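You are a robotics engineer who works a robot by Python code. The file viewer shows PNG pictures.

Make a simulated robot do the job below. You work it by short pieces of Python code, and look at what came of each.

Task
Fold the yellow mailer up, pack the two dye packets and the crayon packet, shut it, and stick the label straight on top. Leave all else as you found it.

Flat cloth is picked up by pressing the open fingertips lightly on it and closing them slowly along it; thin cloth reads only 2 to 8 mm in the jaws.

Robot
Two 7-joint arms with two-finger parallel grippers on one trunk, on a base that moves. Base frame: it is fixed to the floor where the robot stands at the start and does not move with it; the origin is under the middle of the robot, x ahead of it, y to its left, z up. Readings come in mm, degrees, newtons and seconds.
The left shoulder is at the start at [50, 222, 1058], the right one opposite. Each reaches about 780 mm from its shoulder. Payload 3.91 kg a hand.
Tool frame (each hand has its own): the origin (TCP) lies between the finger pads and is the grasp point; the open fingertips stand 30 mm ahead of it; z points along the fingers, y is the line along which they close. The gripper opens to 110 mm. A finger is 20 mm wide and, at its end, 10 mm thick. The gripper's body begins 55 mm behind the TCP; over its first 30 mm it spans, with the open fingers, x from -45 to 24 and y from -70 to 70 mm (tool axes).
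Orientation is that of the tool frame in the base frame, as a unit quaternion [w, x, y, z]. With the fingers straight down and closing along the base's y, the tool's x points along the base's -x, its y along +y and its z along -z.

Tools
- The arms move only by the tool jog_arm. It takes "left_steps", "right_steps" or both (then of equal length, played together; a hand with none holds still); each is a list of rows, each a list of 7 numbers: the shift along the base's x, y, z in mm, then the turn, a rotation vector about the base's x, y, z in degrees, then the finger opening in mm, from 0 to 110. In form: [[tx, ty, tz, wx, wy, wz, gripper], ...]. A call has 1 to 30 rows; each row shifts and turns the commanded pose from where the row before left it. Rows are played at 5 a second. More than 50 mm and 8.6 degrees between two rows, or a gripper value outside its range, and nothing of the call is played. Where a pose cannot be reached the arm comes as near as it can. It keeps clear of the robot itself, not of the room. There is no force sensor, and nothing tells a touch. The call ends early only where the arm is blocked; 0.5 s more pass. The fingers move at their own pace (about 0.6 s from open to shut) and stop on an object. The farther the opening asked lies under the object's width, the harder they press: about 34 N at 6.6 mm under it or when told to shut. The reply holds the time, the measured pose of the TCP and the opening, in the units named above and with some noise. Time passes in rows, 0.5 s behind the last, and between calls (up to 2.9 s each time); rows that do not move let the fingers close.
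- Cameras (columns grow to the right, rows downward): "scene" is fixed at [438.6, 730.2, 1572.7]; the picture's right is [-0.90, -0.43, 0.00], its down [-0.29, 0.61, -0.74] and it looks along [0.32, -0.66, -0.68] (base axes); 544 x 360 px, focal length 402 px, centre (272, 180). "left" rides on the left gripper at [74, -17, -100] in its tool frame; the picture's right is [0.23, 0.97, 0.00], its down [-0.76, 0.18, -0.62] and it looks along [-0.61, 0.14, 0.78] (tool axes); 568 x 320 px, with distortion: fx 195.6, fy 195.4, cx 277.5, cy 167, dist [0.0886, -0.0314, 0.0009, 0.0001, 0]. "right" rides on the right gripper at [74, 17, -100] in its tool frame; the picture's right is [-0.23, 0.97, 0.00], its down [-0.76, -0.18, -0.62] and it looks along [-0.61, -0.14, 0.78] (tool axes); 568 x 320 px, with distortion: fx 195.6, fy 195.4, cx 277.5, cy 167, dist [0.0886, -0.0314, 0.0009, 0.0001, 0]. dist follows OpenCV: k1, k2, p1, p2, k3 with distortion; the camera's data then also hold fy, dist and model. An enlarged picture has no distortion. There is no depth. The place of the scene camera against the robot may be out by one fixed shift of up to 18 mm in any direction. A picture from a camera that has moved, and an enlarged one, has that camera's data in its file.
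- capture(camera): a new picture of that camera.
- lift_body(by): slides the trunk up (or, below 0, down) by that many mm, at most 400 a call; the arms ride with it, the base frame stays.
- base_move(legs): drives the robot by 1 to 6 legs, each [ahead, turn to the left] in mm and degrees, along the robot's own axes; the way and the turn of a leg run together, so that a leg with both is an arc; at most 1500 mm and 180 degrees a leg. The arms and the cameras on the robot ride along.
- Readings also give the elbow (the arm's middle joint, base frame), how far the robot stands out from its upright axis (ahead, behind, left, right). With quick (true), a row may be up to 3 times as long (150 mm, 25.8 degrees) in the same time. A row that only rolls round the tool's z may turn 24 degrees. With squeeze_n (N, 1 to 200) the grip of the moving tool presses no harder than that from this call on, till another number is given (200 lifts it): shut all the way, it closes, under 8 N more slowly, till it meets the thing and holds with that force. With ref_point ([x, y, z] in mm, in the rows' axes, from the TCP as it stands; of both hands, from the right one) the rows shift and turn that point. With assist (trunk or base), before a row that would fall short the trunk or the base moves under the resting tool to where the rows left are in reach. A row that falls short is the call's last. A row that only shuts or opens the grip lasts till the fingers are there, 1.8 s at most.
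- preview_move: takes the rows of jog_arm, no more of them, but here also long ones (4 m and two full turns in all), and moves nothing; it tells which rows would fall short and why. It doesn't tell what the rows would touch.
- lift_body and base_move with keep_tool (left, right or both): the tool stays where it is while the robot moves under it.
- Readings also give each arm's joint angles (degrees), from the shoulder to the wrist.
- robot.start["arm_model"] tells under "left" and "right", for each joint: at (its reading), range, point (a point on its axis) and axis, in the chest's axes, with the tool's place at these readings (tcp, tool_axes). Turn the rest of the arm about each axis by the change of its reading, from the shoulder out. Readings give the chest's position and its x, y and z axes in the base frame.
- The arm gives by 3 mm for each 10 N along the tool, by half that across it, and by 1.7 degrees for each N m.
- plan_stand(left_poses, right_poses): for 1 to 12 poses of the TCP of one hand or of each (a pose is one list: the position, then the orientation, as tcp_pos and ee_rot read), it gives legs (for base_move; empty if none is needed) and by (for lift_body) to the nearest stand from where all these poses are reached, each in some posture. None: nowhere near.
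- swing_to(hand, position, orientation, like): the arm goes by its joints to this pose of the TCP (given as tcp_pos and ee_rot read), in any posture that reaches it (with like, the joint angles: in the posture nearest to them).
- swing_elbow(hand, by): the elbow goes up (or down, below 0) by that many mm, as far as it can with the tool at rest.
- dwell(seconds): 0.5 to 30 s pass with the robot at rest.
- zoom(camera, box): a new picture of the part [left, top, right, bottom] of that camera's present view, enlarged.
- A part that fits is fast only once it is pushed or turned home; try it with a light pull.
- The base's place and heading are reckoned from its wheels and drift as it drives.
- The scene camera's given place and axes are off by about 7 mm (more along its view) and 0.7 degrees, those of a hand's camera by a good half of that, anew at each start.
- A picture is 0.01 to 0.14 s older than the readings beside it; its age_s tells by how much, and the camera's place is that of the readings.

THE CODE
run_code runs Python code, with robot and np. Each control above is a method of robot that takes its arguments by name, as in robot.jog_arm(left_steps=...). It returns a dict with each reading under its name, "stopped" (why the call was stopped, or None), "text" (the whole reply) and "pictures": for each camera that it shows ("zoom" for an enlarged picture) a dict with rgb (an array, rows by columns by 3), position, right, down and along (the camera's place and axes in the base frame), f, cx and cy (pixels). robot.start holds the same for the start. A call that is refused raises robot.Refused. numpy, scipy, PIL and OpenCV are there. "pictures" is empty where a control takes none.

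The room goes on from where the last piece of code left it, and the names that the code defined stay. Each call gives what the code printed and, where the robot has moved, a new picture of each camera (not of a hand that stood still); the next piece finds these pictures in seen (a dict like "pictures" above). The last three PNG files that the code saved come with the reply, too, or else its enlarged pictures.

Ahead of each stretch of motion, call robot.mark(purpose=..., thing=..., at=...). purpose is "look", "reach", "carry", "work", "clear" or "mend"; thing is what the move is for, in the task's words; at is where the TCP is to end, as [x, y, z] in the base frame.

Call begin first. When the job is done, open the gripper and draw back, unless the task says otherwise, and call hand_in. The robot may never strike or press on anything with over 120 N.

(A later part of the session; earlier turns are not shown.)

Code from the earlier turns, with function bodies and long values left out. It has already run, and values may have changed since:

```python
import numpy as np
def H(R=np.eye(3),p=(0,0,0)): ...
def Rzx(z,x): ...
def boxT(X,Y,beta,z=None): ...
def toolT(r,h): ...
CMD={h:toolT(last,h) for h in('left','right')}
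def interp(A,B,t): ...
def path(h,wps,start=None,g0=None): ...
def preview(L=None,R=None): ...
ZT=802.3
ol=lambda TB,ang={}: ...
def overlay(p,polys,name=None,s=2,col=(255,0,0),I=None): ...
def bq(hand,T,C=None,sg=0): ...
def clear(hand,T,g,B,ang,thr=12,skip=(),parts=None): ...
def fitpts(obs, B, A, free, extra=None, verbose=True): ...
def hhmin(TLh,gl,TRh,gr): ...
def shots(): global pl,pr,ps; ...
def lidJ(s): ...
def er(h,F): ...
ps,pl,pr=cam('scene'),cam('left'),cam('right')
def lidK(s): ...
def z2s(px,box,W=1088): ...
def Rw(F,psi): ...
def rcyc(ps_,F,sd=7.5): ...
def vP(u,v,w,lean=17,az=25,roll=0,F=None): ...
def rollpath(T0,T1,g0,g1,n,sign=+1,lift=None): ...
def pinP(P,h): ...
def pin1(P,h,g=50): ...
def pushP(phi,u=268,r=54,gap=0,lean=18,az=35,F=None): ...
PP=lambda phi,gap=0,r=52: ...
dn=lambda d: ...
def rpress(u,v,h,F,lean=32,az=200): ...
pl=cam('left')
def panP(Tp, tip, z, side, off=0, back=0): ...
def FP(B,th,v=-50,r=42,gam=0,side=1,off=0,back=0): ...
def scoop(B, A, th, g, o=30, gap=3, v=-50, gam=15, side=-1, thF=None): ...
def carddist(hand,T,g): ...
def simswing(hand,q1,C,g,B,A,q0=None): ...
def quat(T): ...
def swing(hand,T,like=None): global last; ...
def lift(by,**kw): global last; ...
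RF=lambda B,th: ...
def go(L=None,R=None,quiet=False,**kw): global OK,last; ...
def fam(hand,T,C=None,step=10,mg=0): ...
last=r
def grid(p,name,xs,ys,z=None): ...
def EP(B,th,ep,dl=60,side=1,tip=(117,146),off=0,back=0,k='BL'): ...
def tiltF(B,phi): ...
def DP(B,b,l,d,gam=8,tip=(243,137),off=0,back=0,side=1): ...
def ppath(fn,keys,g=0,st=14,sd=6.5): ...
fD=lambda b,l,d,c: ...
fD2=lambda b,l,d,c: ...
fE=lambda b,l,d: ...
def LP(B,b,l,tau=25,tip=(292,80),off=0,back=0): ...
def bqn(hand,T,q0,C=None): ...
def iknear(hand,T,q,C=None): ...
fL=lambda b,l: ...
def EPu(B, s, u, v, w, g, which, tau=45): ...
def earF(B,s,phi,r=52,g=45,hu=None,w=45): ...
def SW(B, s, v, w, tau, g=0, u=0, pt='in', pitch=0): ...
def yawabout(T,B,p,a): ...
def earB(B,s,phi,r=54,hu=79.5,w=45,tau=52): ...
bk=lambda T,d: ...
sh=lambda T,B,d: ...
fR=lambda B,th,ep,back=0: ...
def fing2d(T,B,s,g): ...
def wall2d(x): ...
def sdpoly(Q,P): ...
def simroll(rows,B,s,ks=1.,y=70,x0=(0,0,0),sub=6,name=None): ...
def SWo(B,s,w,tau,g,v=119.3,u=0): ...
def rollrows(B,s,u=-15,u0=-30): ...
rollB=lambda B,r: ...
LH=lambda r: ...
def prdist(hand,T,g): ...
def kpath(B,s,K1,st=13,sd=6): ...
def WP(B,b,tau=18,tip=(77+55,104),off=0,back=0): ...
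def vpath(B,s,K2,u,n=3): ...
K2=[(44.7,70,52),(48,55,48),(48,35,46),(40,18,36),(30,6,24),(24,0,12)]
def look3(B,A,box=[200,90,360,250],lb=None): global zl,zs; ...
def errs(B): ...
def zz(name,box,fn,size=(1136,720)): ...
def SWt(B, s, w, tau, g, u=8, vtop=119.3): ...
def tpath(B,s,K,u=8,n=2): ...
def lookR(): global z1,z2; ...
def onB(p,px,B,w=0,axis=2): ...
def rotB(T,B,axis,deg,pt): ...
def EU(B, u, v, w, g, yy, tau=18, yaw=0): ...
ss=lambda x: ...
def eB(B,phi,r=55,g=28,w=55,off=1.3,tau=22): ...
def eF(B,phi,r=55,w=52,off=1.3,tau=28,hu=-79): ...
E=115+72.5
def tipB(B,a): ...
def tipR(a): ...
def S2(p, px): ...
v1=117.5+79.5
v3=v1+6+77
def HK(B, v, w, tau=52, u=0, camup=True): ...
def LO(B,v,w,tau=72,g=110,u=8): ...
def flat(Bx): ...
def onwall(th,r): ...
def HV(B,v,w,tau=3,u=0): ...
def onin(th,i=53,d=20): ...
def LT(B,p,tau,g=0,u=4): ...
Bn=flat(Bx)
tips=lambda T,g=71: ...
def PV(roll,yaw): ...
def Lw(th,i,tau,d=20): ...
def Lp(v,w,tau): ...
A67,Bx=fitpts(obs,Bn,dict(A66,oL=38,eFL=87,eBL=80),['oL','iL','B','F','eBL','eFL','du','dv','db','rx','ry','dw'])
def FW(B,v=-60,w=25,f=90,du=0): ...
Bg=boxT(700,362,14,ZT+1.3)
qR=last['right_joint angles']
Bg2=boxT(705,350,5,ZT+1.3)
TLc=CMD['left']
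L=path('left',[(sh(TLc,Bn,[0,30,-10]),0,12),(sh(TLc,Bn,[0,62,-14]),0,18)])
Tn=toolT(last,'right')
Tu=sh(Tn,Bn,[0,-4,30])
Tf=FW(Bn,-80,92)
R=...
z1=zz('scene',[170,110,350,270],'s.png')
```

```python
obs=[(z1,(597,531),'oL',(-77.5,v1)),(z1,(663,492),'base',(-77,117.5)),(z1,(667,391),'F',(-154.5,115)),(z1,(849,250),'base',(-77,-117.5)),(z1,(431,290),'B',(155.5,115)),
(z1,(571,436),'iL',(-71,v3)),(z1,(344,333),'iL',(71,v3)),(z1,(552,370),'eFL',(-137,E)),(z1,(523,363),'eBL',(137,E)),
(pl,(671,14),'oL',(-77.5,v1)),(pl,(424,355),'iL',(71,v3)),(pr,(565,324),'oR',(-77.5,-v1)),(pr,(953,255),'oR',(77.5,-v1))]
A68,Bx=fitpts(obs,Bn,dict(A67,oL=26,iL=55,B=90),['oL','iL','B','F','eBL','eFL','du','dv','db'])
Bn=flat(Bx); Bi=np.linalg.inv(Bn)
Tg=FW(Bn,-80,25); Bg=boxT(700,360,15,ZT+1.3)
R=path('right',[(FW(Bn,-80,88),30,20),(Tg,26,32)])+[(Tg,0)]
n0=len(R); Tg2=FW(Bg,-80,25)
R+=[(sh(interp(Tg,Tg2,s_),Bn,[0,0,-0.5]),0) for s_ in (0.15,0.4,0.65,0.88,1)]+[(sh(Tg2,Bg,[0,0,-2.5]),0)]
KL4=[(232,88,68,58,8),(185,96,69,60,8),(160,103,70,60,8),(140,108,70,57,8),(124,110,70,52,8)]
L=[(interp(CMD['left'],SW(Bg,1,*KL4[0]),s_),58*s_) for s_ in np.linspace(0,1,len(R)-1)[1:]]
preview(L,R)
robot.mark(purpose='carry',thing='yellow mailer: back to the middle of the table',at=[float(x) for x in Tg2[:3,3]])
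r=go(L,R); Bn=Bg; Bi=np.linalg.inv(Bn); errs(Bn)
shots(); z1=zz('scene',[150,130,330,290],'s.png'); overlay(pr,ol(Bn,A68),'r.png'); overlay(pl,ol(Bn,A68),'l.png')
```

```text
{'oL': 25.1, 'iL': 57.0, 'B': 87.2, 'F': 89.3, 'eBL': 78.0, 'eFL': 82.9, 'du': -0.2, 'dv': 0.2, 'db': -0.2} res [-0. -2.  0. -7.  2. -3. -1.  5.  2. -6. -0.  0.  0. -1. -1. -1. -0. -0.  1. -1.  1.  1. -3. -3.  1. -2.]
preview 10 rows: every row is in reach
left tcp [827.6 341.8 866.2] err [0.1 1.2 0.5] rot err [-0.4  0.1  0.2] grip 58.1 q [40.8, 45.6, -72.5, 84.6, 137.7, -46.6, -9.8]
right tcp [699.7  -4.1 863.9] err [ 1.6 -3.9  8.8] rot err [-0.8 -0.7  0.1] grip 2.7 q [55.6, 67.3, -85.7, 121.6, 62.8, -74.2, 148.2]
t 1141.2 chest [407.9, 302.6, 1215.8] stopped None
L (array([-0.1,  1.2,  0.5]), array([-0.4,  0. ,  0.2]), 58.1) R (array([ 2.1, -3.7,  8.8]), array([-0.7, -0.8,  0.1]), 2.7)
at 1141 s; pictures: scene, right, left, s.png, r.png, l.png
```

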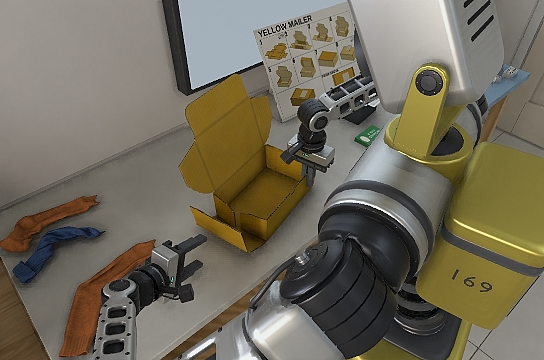

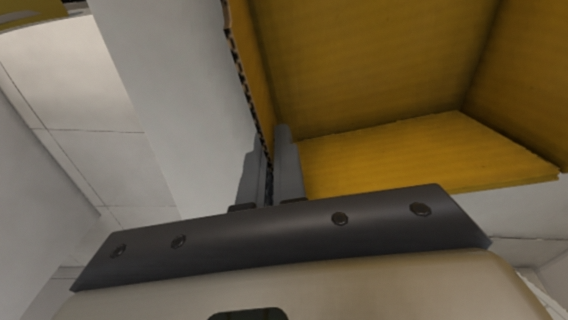

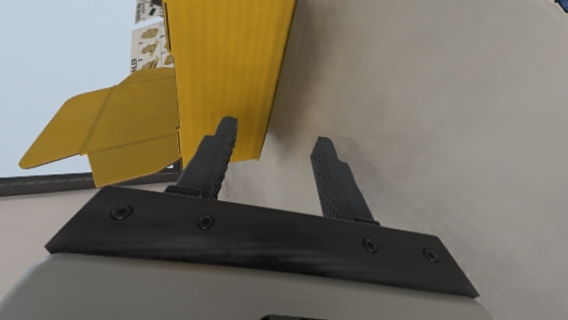

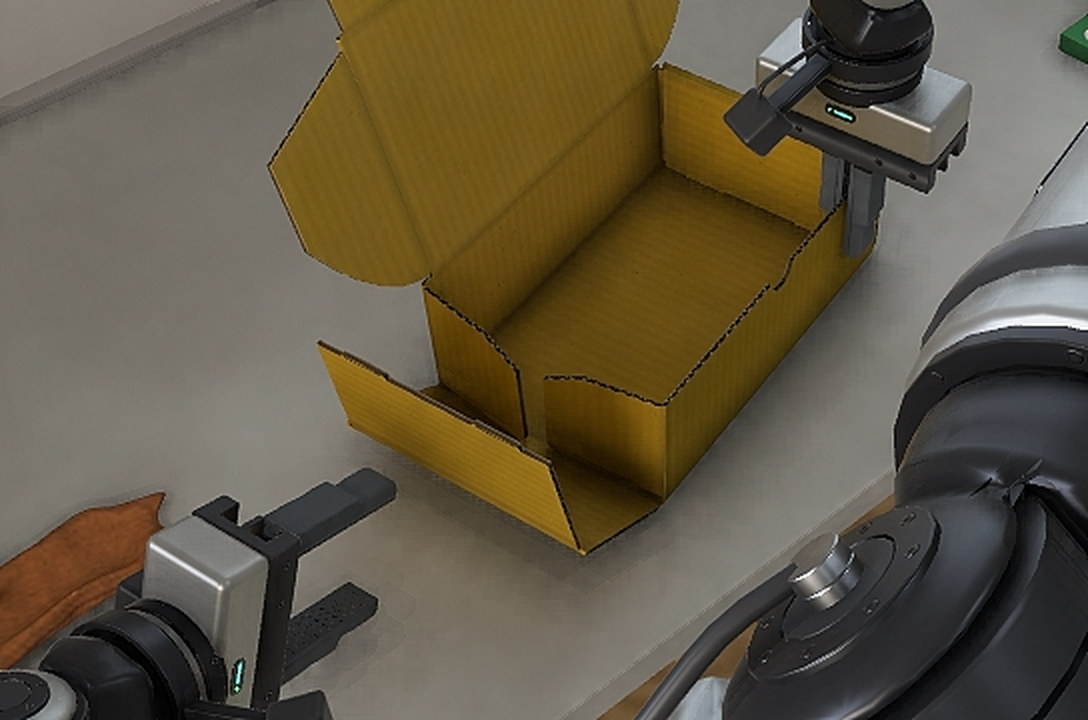

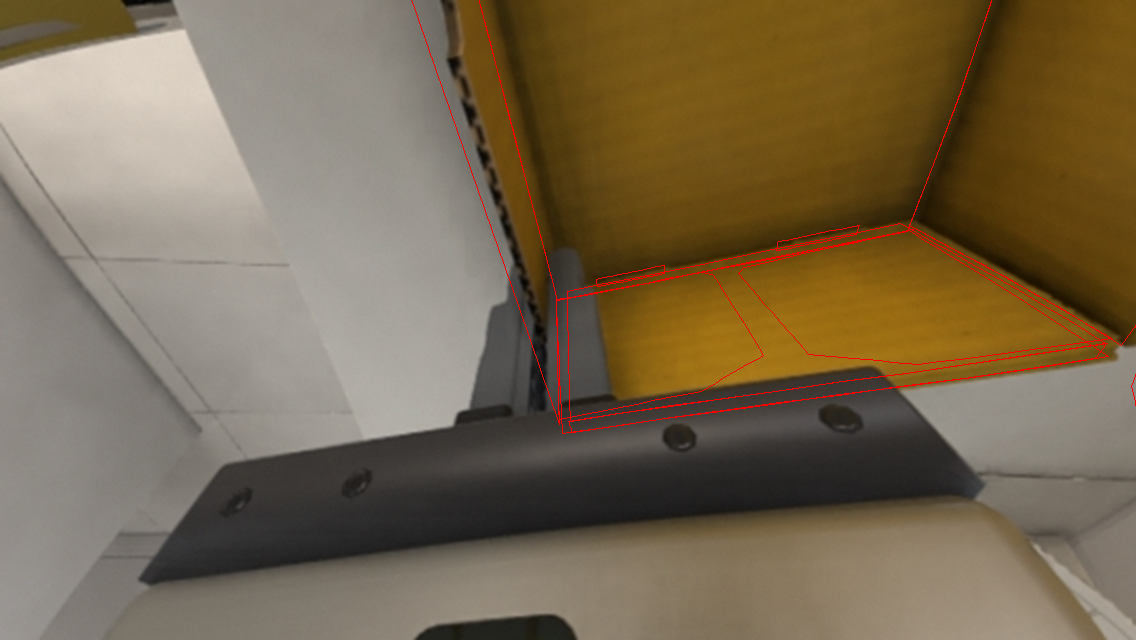

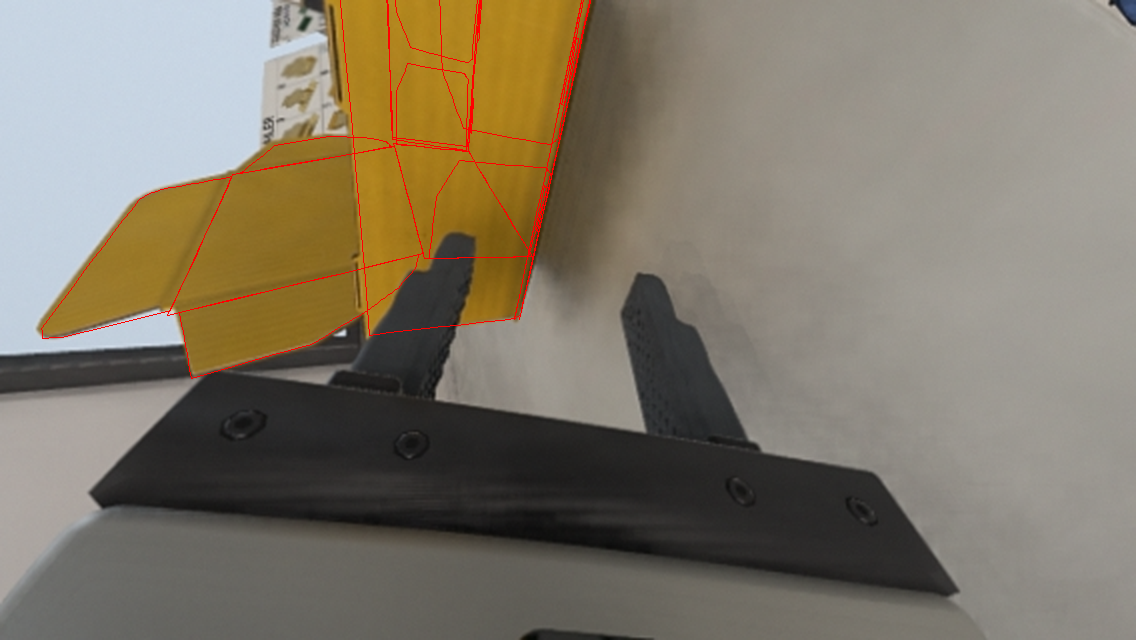

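```python
obs=[(z1,(585,555),'oL',(-77.5,v1)),(z1,(663,502),'base',(-77,117.5)),(z1,(667,405),'F',(-154.5,115)),(z1,(424,289),'B',(155.5,115)),(z1,(438,385),'base',(77,117.5)),(z1,(663,64),'oR',(77.5,-v1)),
(z1,(551,462),'iL',(-71,v3)),(z1,(318,343),'iL',(71,v3)),(z1,(545,378),'eFL',(-137,E)),(z1,(519,371),'eBL',(137,E)),
(pl,(520,320),'oL',(77.5,v1)),(pl,(365,338),'iL',(71,v3)),(pr,(1118,358),'oR',(77.5,-v1)),(pr,(920,222),'base',(77,-110))]
A69,Bx=fitpts(obs,Bn,A68,['oL','iL','B','F','eBL','eFL','du','dv','db'])
Bn=flat(Bx); Bi=np.linalg.inv(Bn)
KL4=[(232,88,68,58,8),(200,94,69,60,8),(185,96,69,60,8),(160,103,70,60,8),(140,108,70,57,8)]
L=kpath(Bn,1,KL4[:2],st=18)+kpath(Bn,1,KL4[1:])
robot.mark(purpose='work',thing='yellow mailer: roll the left side wall over the ears',at=[float(x) for x in L[-1][0][:3,3]])
r=go(L); errs(Bn)
shots(); z1=zz('scene',[150,130,330,290],'s.png'); overlay(pl,ol(Bn,dict(A69,oL=52,iL=68)),'l.png')
```

```text
{'oL': 25.6, 'iL': 56.0, 'B': 87.9, 'F': 88.2, 'eBL': 79.6, 'eFL': 82.5, 'du': 1.4, 'dv': 0.6, 'db': 0.3} res [  0.  -2.   1.  -1.   0.  -1.   1.  -4.   1.  -0.  -0.  -0.  -2.   0.   0.  -1.   0.   0.  -0.  -0.  -2.   1.   5.  -2.  -2. -10.   0. -11.]
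left tcp [815.4 249.7 884.5] err [-0.9  0.8 -0.2] rot err [-0.2 -0.1 -0. ] grip 56.9 q [45.2, 35.7, -77.6, 87.0, 132.8, -36.1, -0.4]
right tcp [699.7  -3.9 863.9] err [ 1.6 -3.7  8.8] rot err [-0.9 -0.6  0.1] grip 2.7 q [55.7, 67.3, -85.6, 121.6, 63.1, -74.4, 148.1]
t 1143.6 chest [407.5, 302.3, 1216.1] stopped None
L (array([-1. ,  0.7, -0.2]), array([-0.2, -0.1, -0. ]), 56.9) R (array([ 2.1, -3.5,  8.8]), array([-0.8, -0.7,  0.1]), 2.7)
at 1144 s; pictures: scene, left, r.png, s.png, l.png
```

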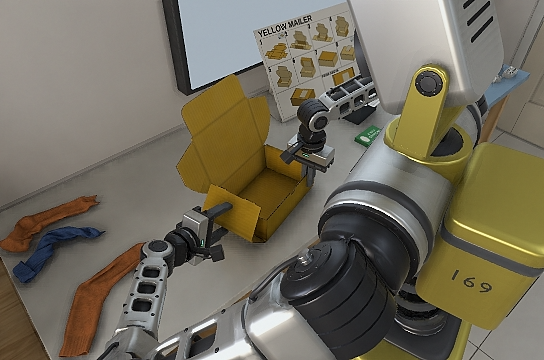

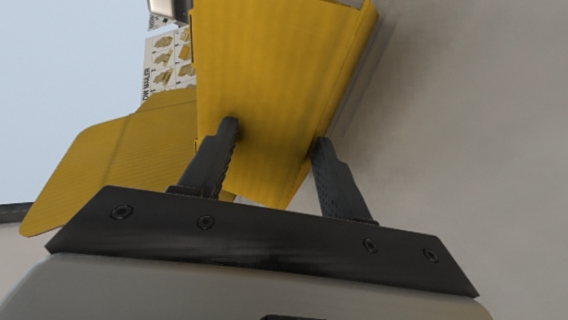

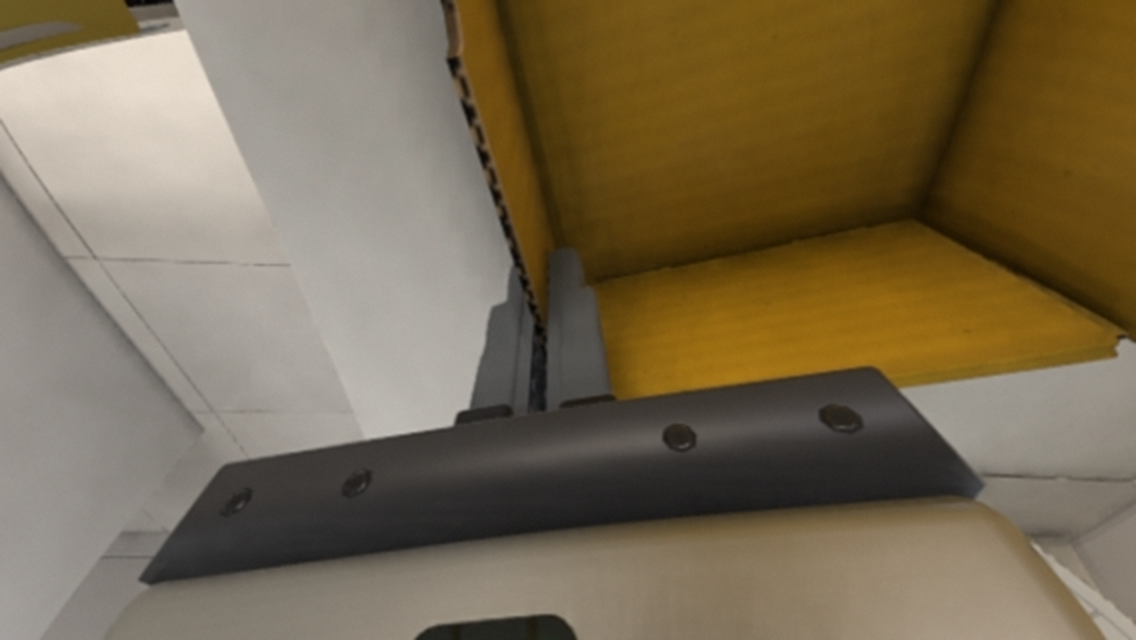

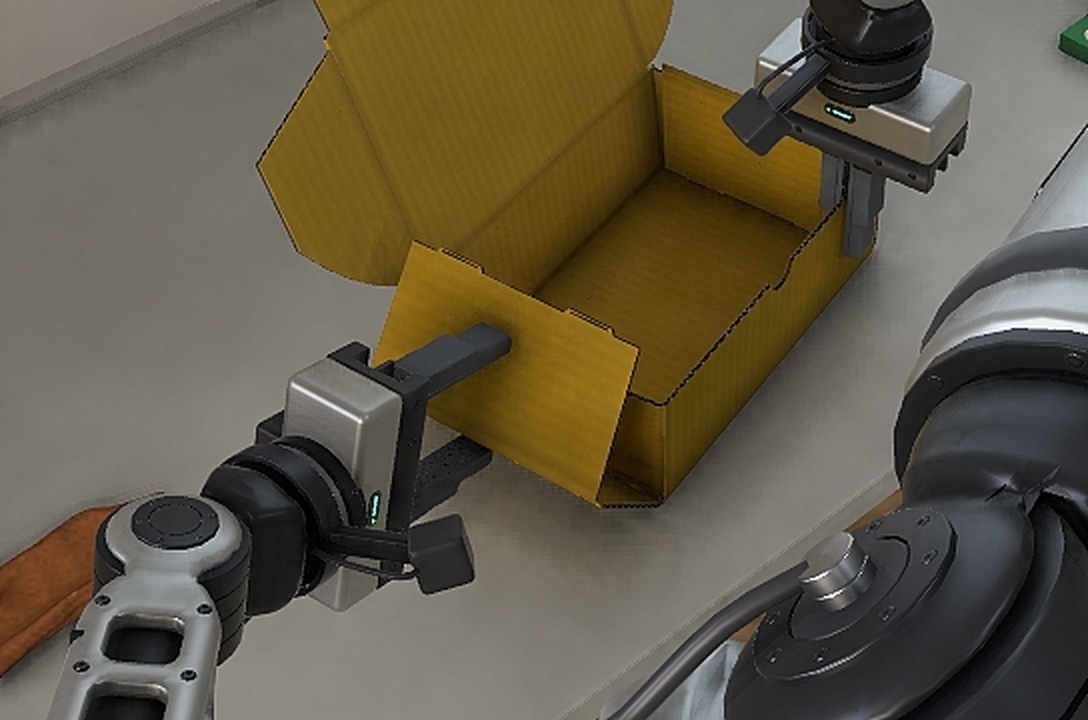

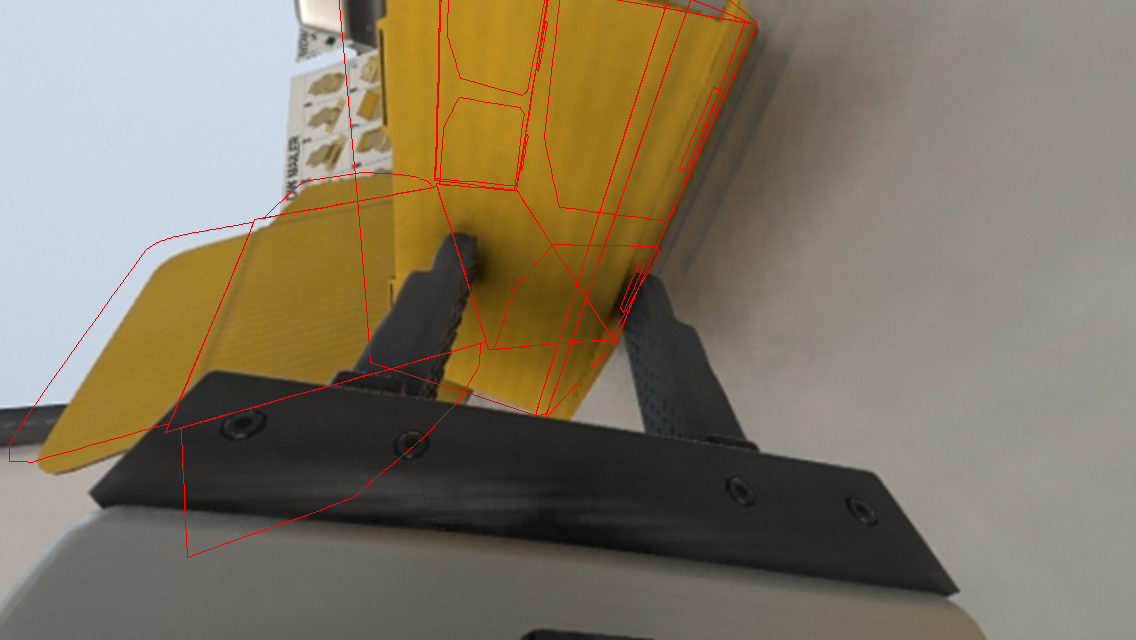

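```python
L=kpath(Bn,1,[KL4[-1],(124,110,70,52,8)],st=9)
r=go(L,quiet=True); e_=er('left',Bn); print(e_)
if np.abs(e_[0]).max()<3.5:
    L=kpath(Bn,1,[(124,110,70,52,8),(107,108,70,52,8),(98,103,70,52,8)],st=9); r=go(L,quiet=True)
errs(Bn)
shots(); z1=zz('scene',[150,130,330,290],'s.png'); overlay(pl,ol(Bn,dict(A69,oL=88,iL=55)),'l.png')
```

```text
(array([-1.4, -0.4, -1.7]), array([-0.2, -0. , -0.2]), 52.4)
L (array([-0.1,  1. ,  1.6]), array([-0.2, -0.3,  0.1]), 51.9) R (array([ 2. , -3.3,  8.8]), array([-0.8, -0.7,  0.1]), 2.7)
at 1146 s; pictures: scene, left, r.png, s.png, l.png
```

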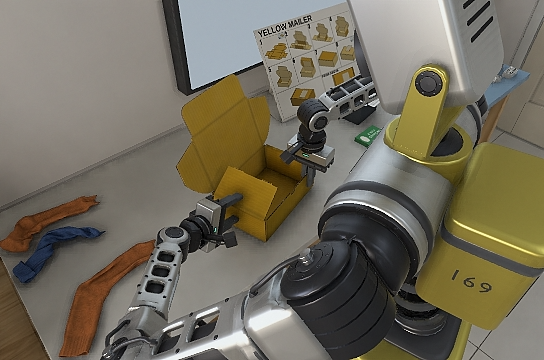

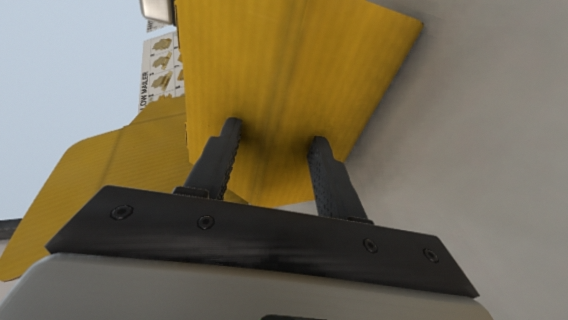

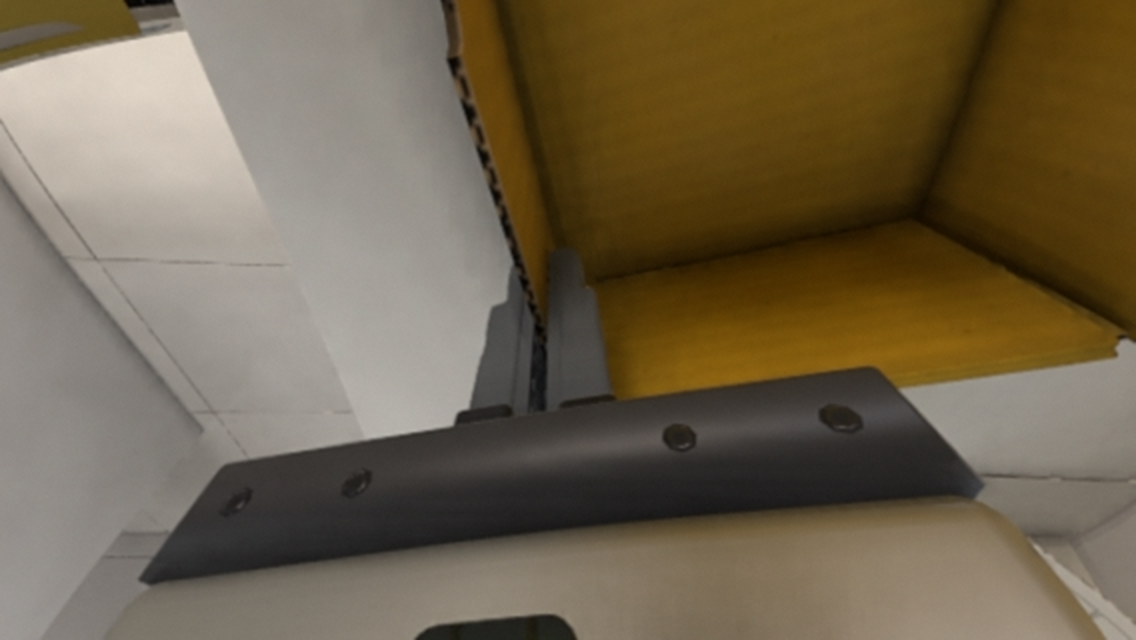

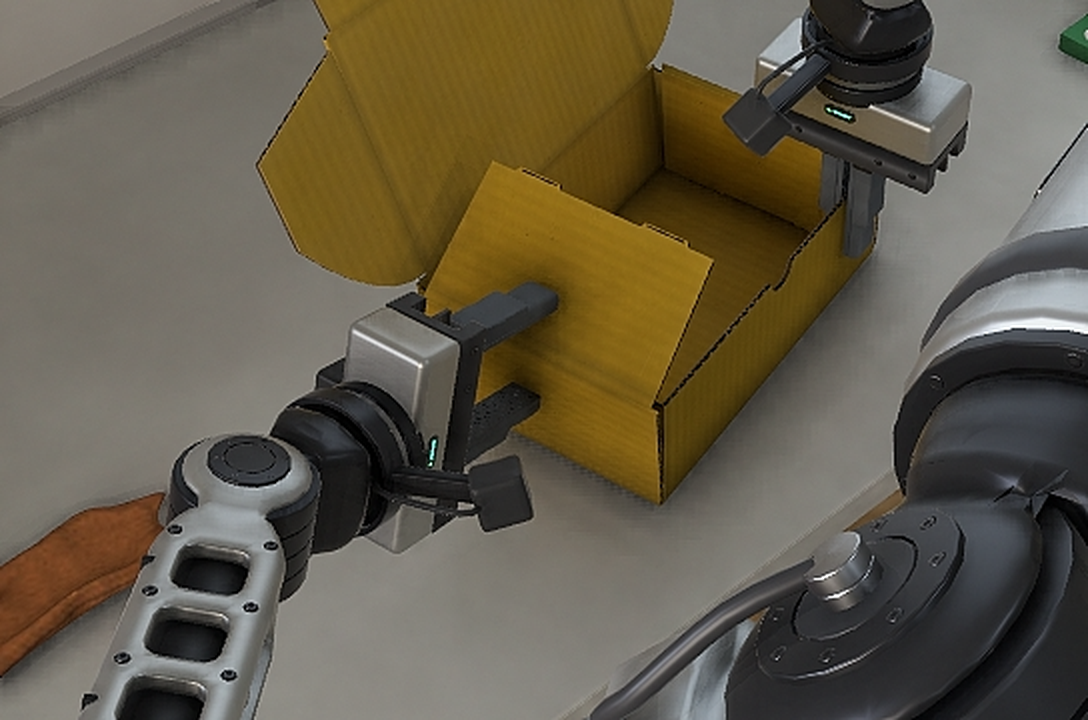

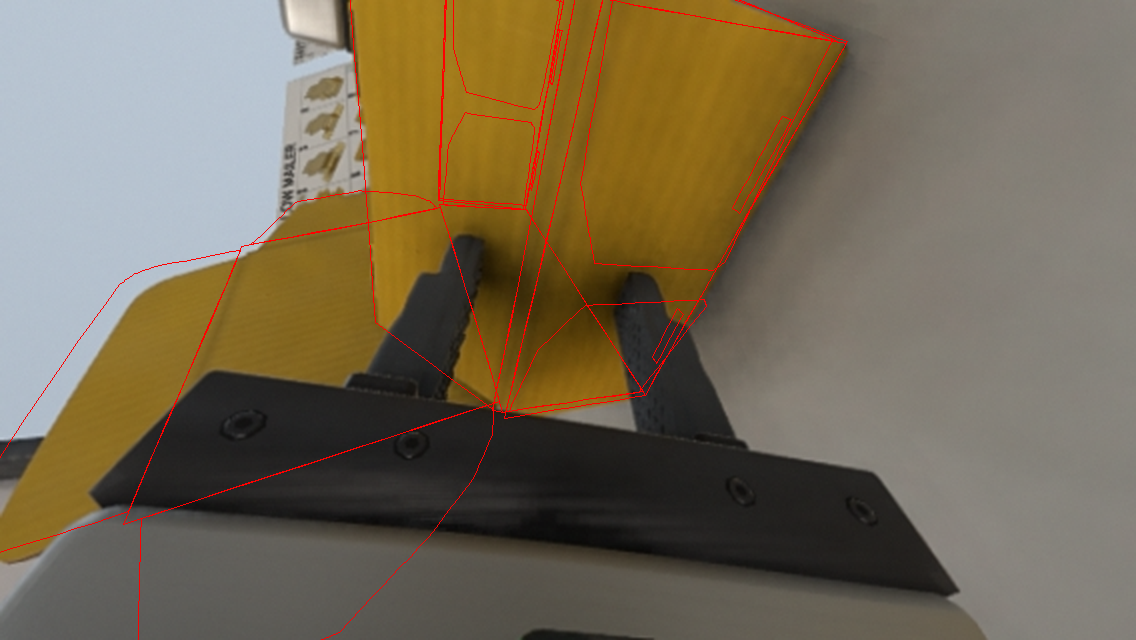

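```python
L=vpath(Bn,1,K2[:4],8)+[(SWo(Bn,1,33,11.5,35,u=8),35),(SWo(Bn,1,26,5,35,u=8),35),(SWt(Bn,1,17,-2,37),37),(SWt(Bn,1,11,-8,41),41)]
A70=dict(A69,oL=90,iL=160,eFL=90,eBL=90)
print(min(round(hhmin(T,g,CMD['right'],3)) for T,g in L),[c for T,g in L for c in clear('left',T,g,Bn,A70,12) if c[1] in('dL','lid','F','B')]); preview(L)
robot.mark(purpose='work',thing='yellow mailer: left inner wall down into its slots',at=[float(x) for x in L[-1][0][:3,3]])
r=go(L[:7],quiet=True); e_=er('left',Bn); print(e_)
if np.abs(e_[0]).max()<4 and OK: r=go(L[7:])
errs(Bn)
shots(); z1=zz('scene',[180,150,300,250],'s.png')
```

```text
23 []
preview 14 rows: every row is in reach
(array([-1.5,  1.3,  1. ]), array([-0.2, -0.3, -0.1]), 45.8)
left tcp [806.1 172.5 848.4] err [-0.7  0.   2.2] rot err [-0.2  0.   0. ] grip 41.5 q [84.5, -15.1, -124.0, 62.3, 99.2, -66.5, 76.6]
right tcp [699.3  -2.5 863.4] err [ 1.2 -2.3  8.3] rot err [-0.7 -0.6  0. ] grip 2.7 q [57.0, 67.2, -87.6, 121.2, 63.0, -73.3, 148.4]
t 1149.6 chest [408.4, 302.8, 1217.5] stopped None
L (array([-0.7, -0. ,  2.2]), array([-0.2,  0. ,  0. ]), 41.5) R (array([ 1.5, -2.2,  8.3]), array([-0.6, -0.7,  0. ]), 2.7)
at 1150 s; pictures: scene, left, l.png, r.png, s.png
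```

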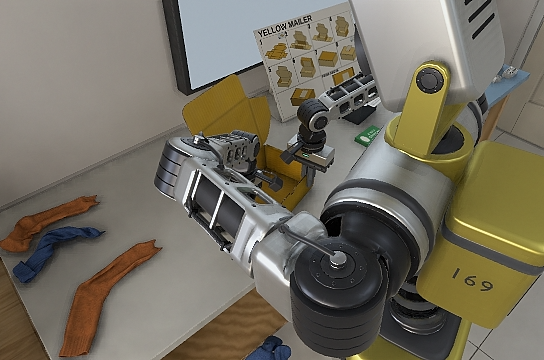

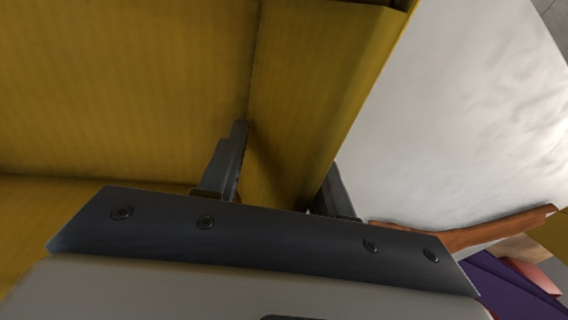

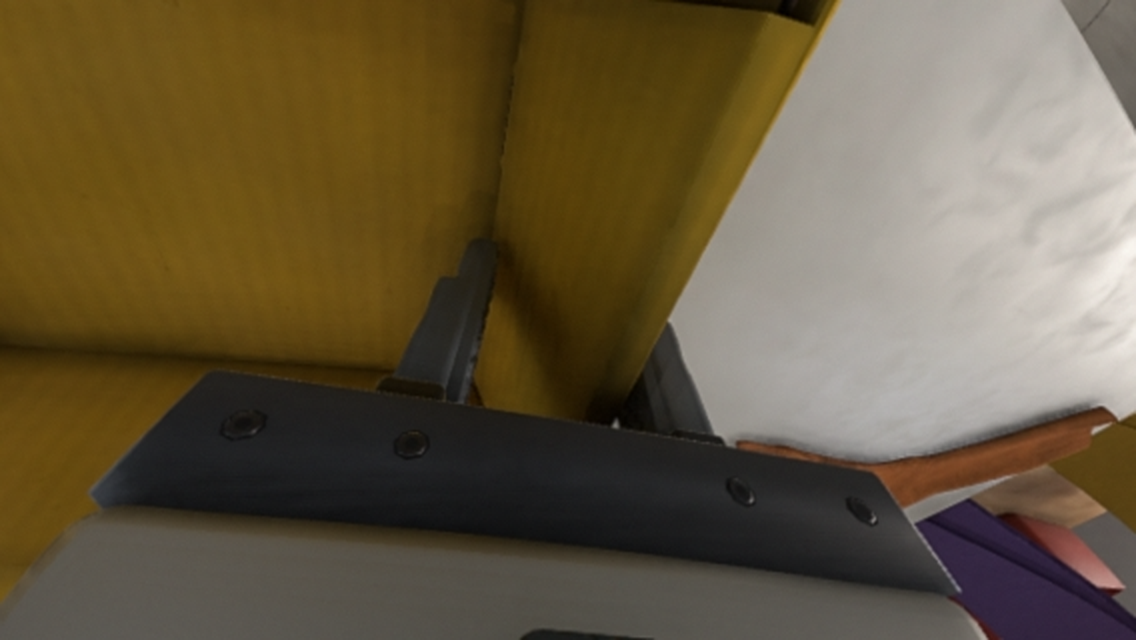

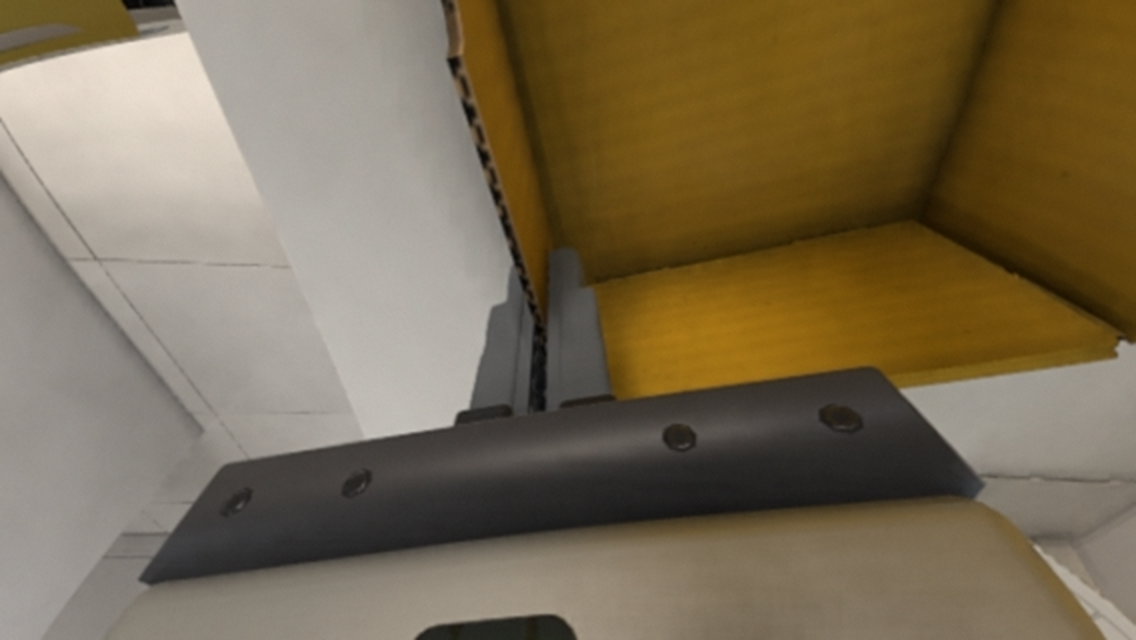

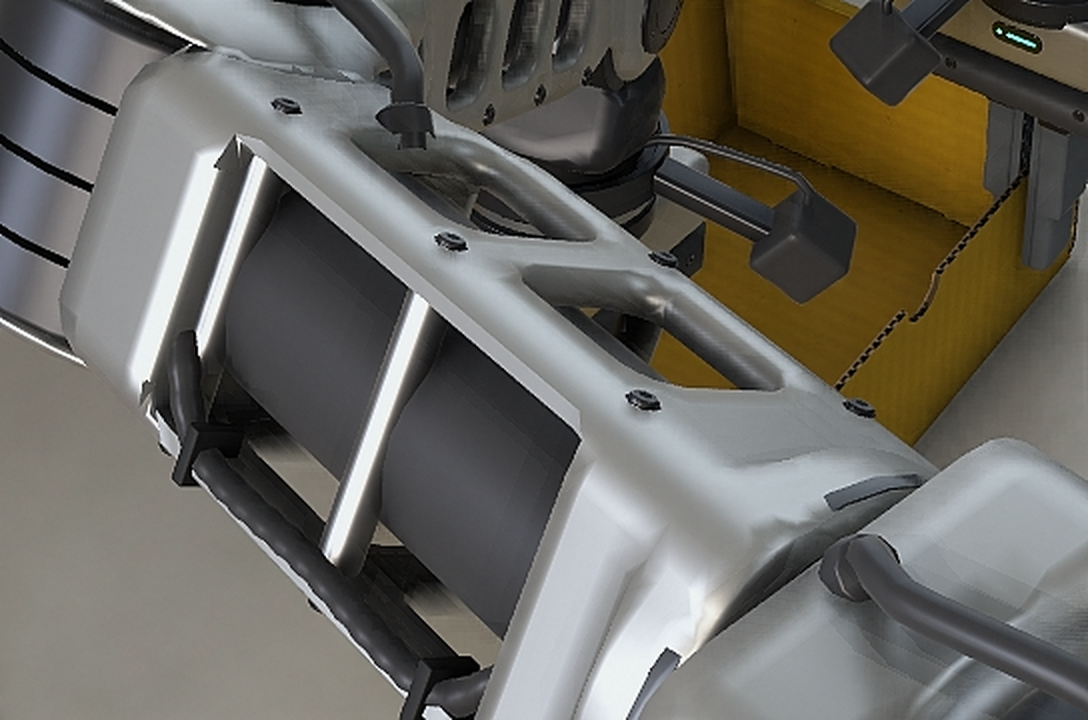

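```python
L=tpath(Bn,1,[(11,-8,41),(14.5,-8,30,2),(18,-7,19,3),(19,-6,15,1),(20,-3,10,2)])+[(SWt(Bn,1,19.5,-1.5,8.5),6),(SWt(Bn,1,19.3,0,8.5),3),(SWt(Bn,1,19.3,0,8.5),3)]
r=go(L); errs(Bn)
shots(); z1=zz('scene',[180,150,300,250],'s.png'); z2=zz('left',[200,0,440,135],'l.png')
```

```text
left tcp [807.  182.7 850.9] err [-1.1 -0.3 -1. ] rot err [-0.1 -0.1 -0.1] grip 8.8 q [84.1, -5.6, -117.7, 72.7, 92.4, -62.4, 78.6]
right tcp [699.   -1.2 864.7] err [ 0.9 -1.   9.6] rot err [-0.5 -0.9 -0.1] grip 2.7 q [57.5, 67.5, -87.3, 122.1, 63.4, -73.8, 148.8]
t 1151.9 chest [407.2, 302.5, 1211.5] stopped None
L (array([-1.1, -0.5, -1. ]), array([-0.1, -0.1, -0.1]), 8.8) R (array([ 1. , -0.9,  9.6]), array([-0.4, -0.9, -0.1]), 2.7)
at 1152 s; pictures: scene, left, r.png, s.png, l.png
```

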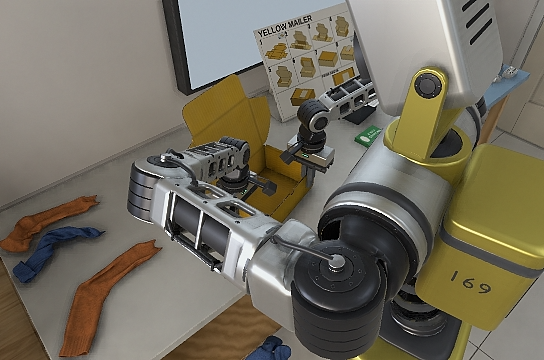

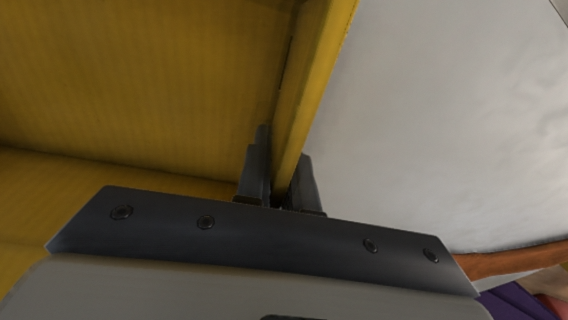

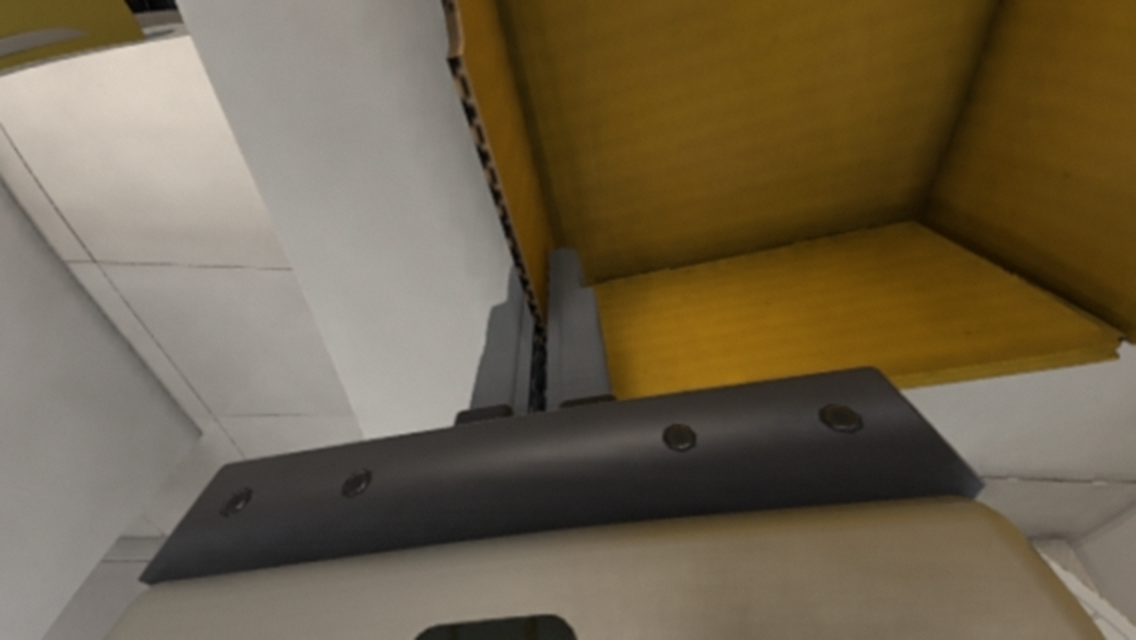

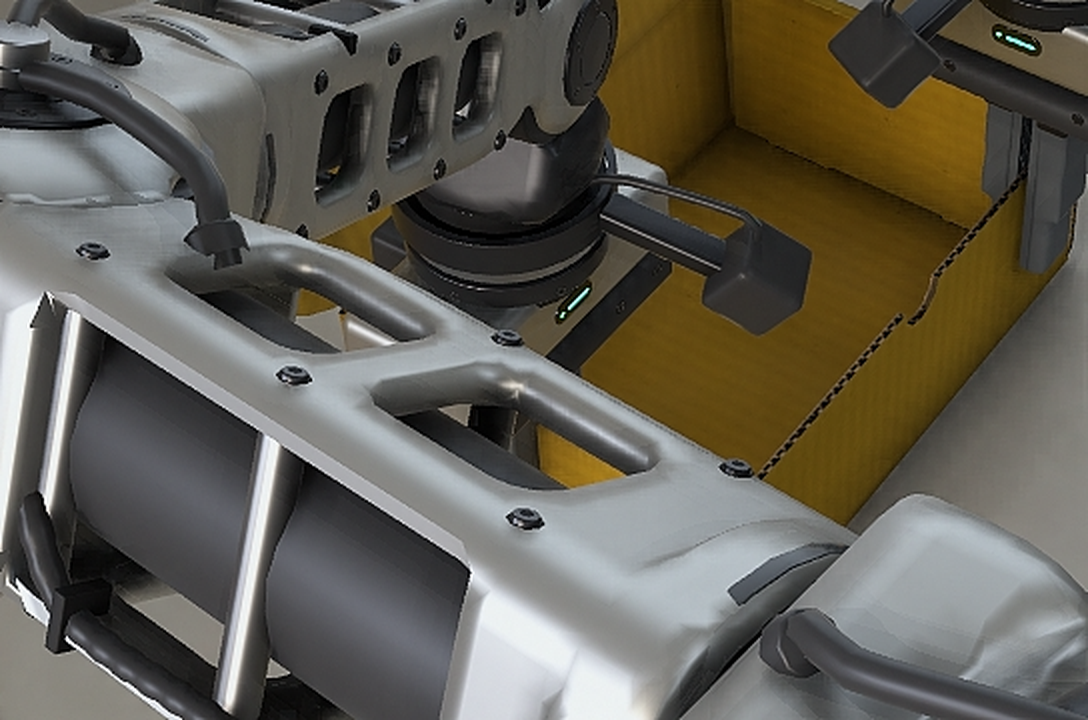

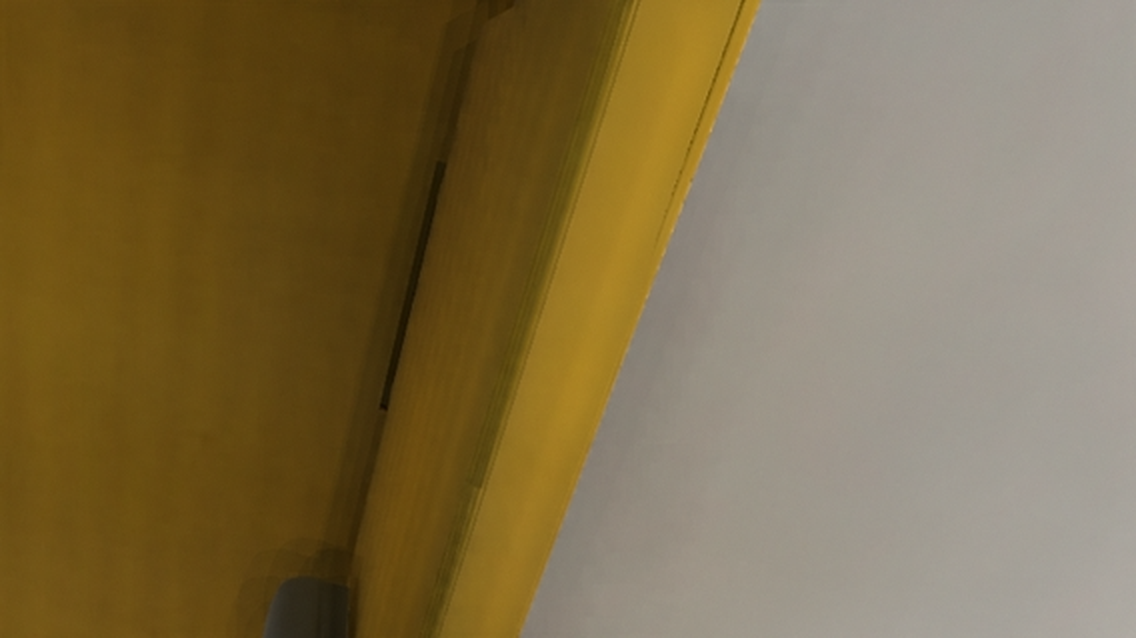

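```python
T=SWt(Bn,1,-3,0,8.5,vtop=119.8)
robot.mark(purpose='work',thing='yellow mailer: press the left inner wall down until its tabs click',at=[float(x) for x in SWt(Bn,1,10,0,8.5)[:3,3]])
r=go(path('left',[(T,0,4.5)],g0=0),None,squeeze_n=24); errs(Bn)
z2=zz('left',[200,0,440,135],'l.png')
```

```text
left tcp [809.4 183.1 841.6] err [ 1.2 -0.4 12. ] rot err [-0.1 -0.3 -0.3] grip 9.7 q [82.4, -6.1, -118.0, 70.6, 91.4, -61.9, 77.7]
right tcp [699.1  -1.1 864.7] err [ 1.  -0.9  9.6] rot err [-0.5 -0.9 -0.1] grip 2.7 q [57.4, 67.4, -87.3, 121.7, 63.5, -73.6, 148.6]
t 1153.2 chest [405.4, 304.7, 1214.0] stopped None
L (array([ 1.3, -0.3, 12. ]), array([-0.1, -0.4, -0.3]), 9.7) R (array([ 1.1, -0.8,  9.6]), array([-0.4, -0.9, -0.1]), 2.7)
at 1153 s; pictures: scene, left, l.png
```

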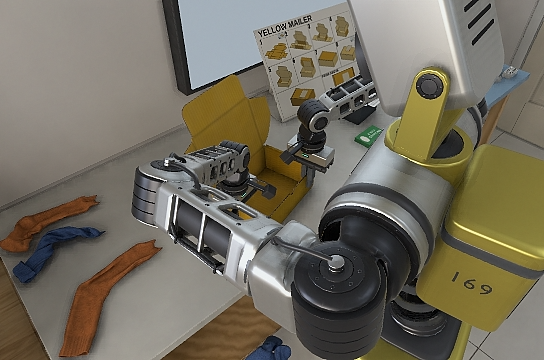

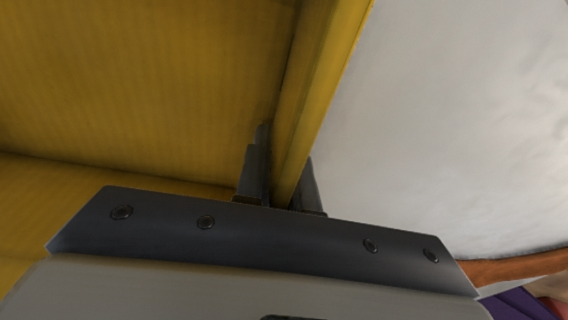

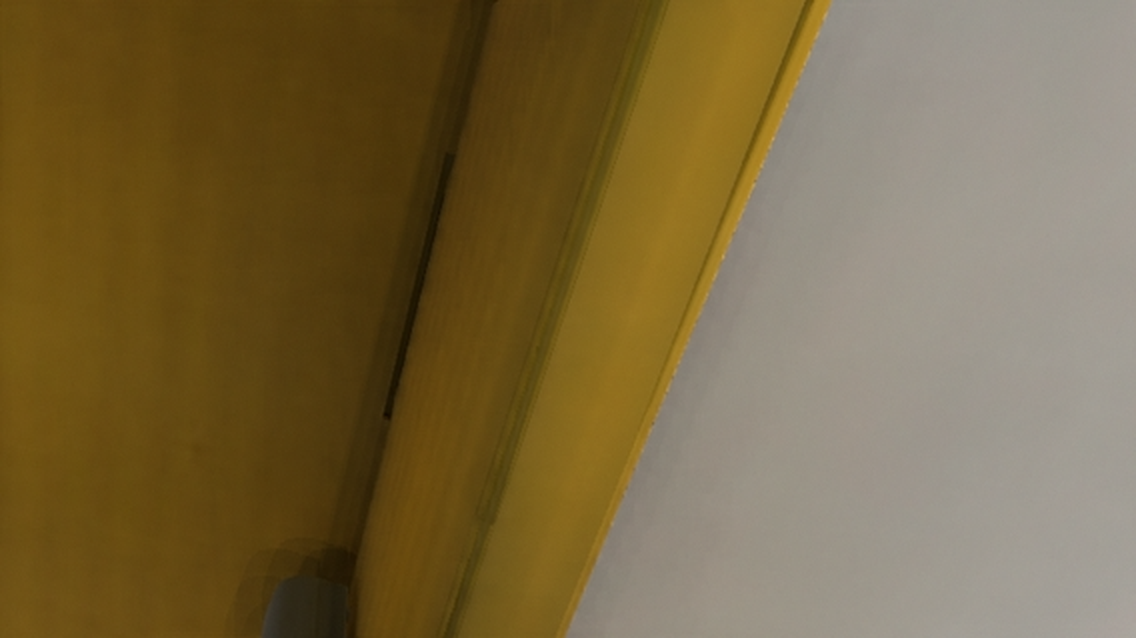

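```python
T1=SW(Bn,1,115.3,9,0,0,8,'mid'); T2=SW(Bn,1,115.3,60,0,0,8,'mid')
robot.mark(purpose='clear',thing='yellow mailer: left wall',at=[float(x) for x in T2[:3,3]])
L=[(interp(CMD['left'],T1,0.5),0),(T1,0),(T1,26)]+path('left',[(T2,32,18)],start=T1,g0=26)
r=go(L,None,squeeze_n=200); errs(Bn)
shots(); z2=zz('left',[180,0,440,180],'l.png')
```

```text
left tcp [806.4 184.  894.9] err [-1.8  0.7  2.3] rot err [-0.4 -0.1 -0.3] grip 32.0 q [88.8, -3.4, -114.7, 77.6, 94.4, -65.5, 79.9]
right tcp [699.1  -1.1 864.7] err [ 1.  -0.9  9.6] rot err [-0.5 -0.9 -0.1] grip 2.7 q [57.2, 67.3, -87.5, 121.7, 63.1, -73.4, 148.8]
t 1156.3 chest [407.9, 302.3, 1214.9] stopped None
L (array([-1.8,  0.5,  2.3]), array([-0.3, -0.1, -0.3]), 32.0) R (array([ 1.1, -0.8,  9.6]), array([-0.4, -0.9, -0.1]), 2.7)
at 1156 s; pictures: scene, left, s.png, r.png, l.png
```

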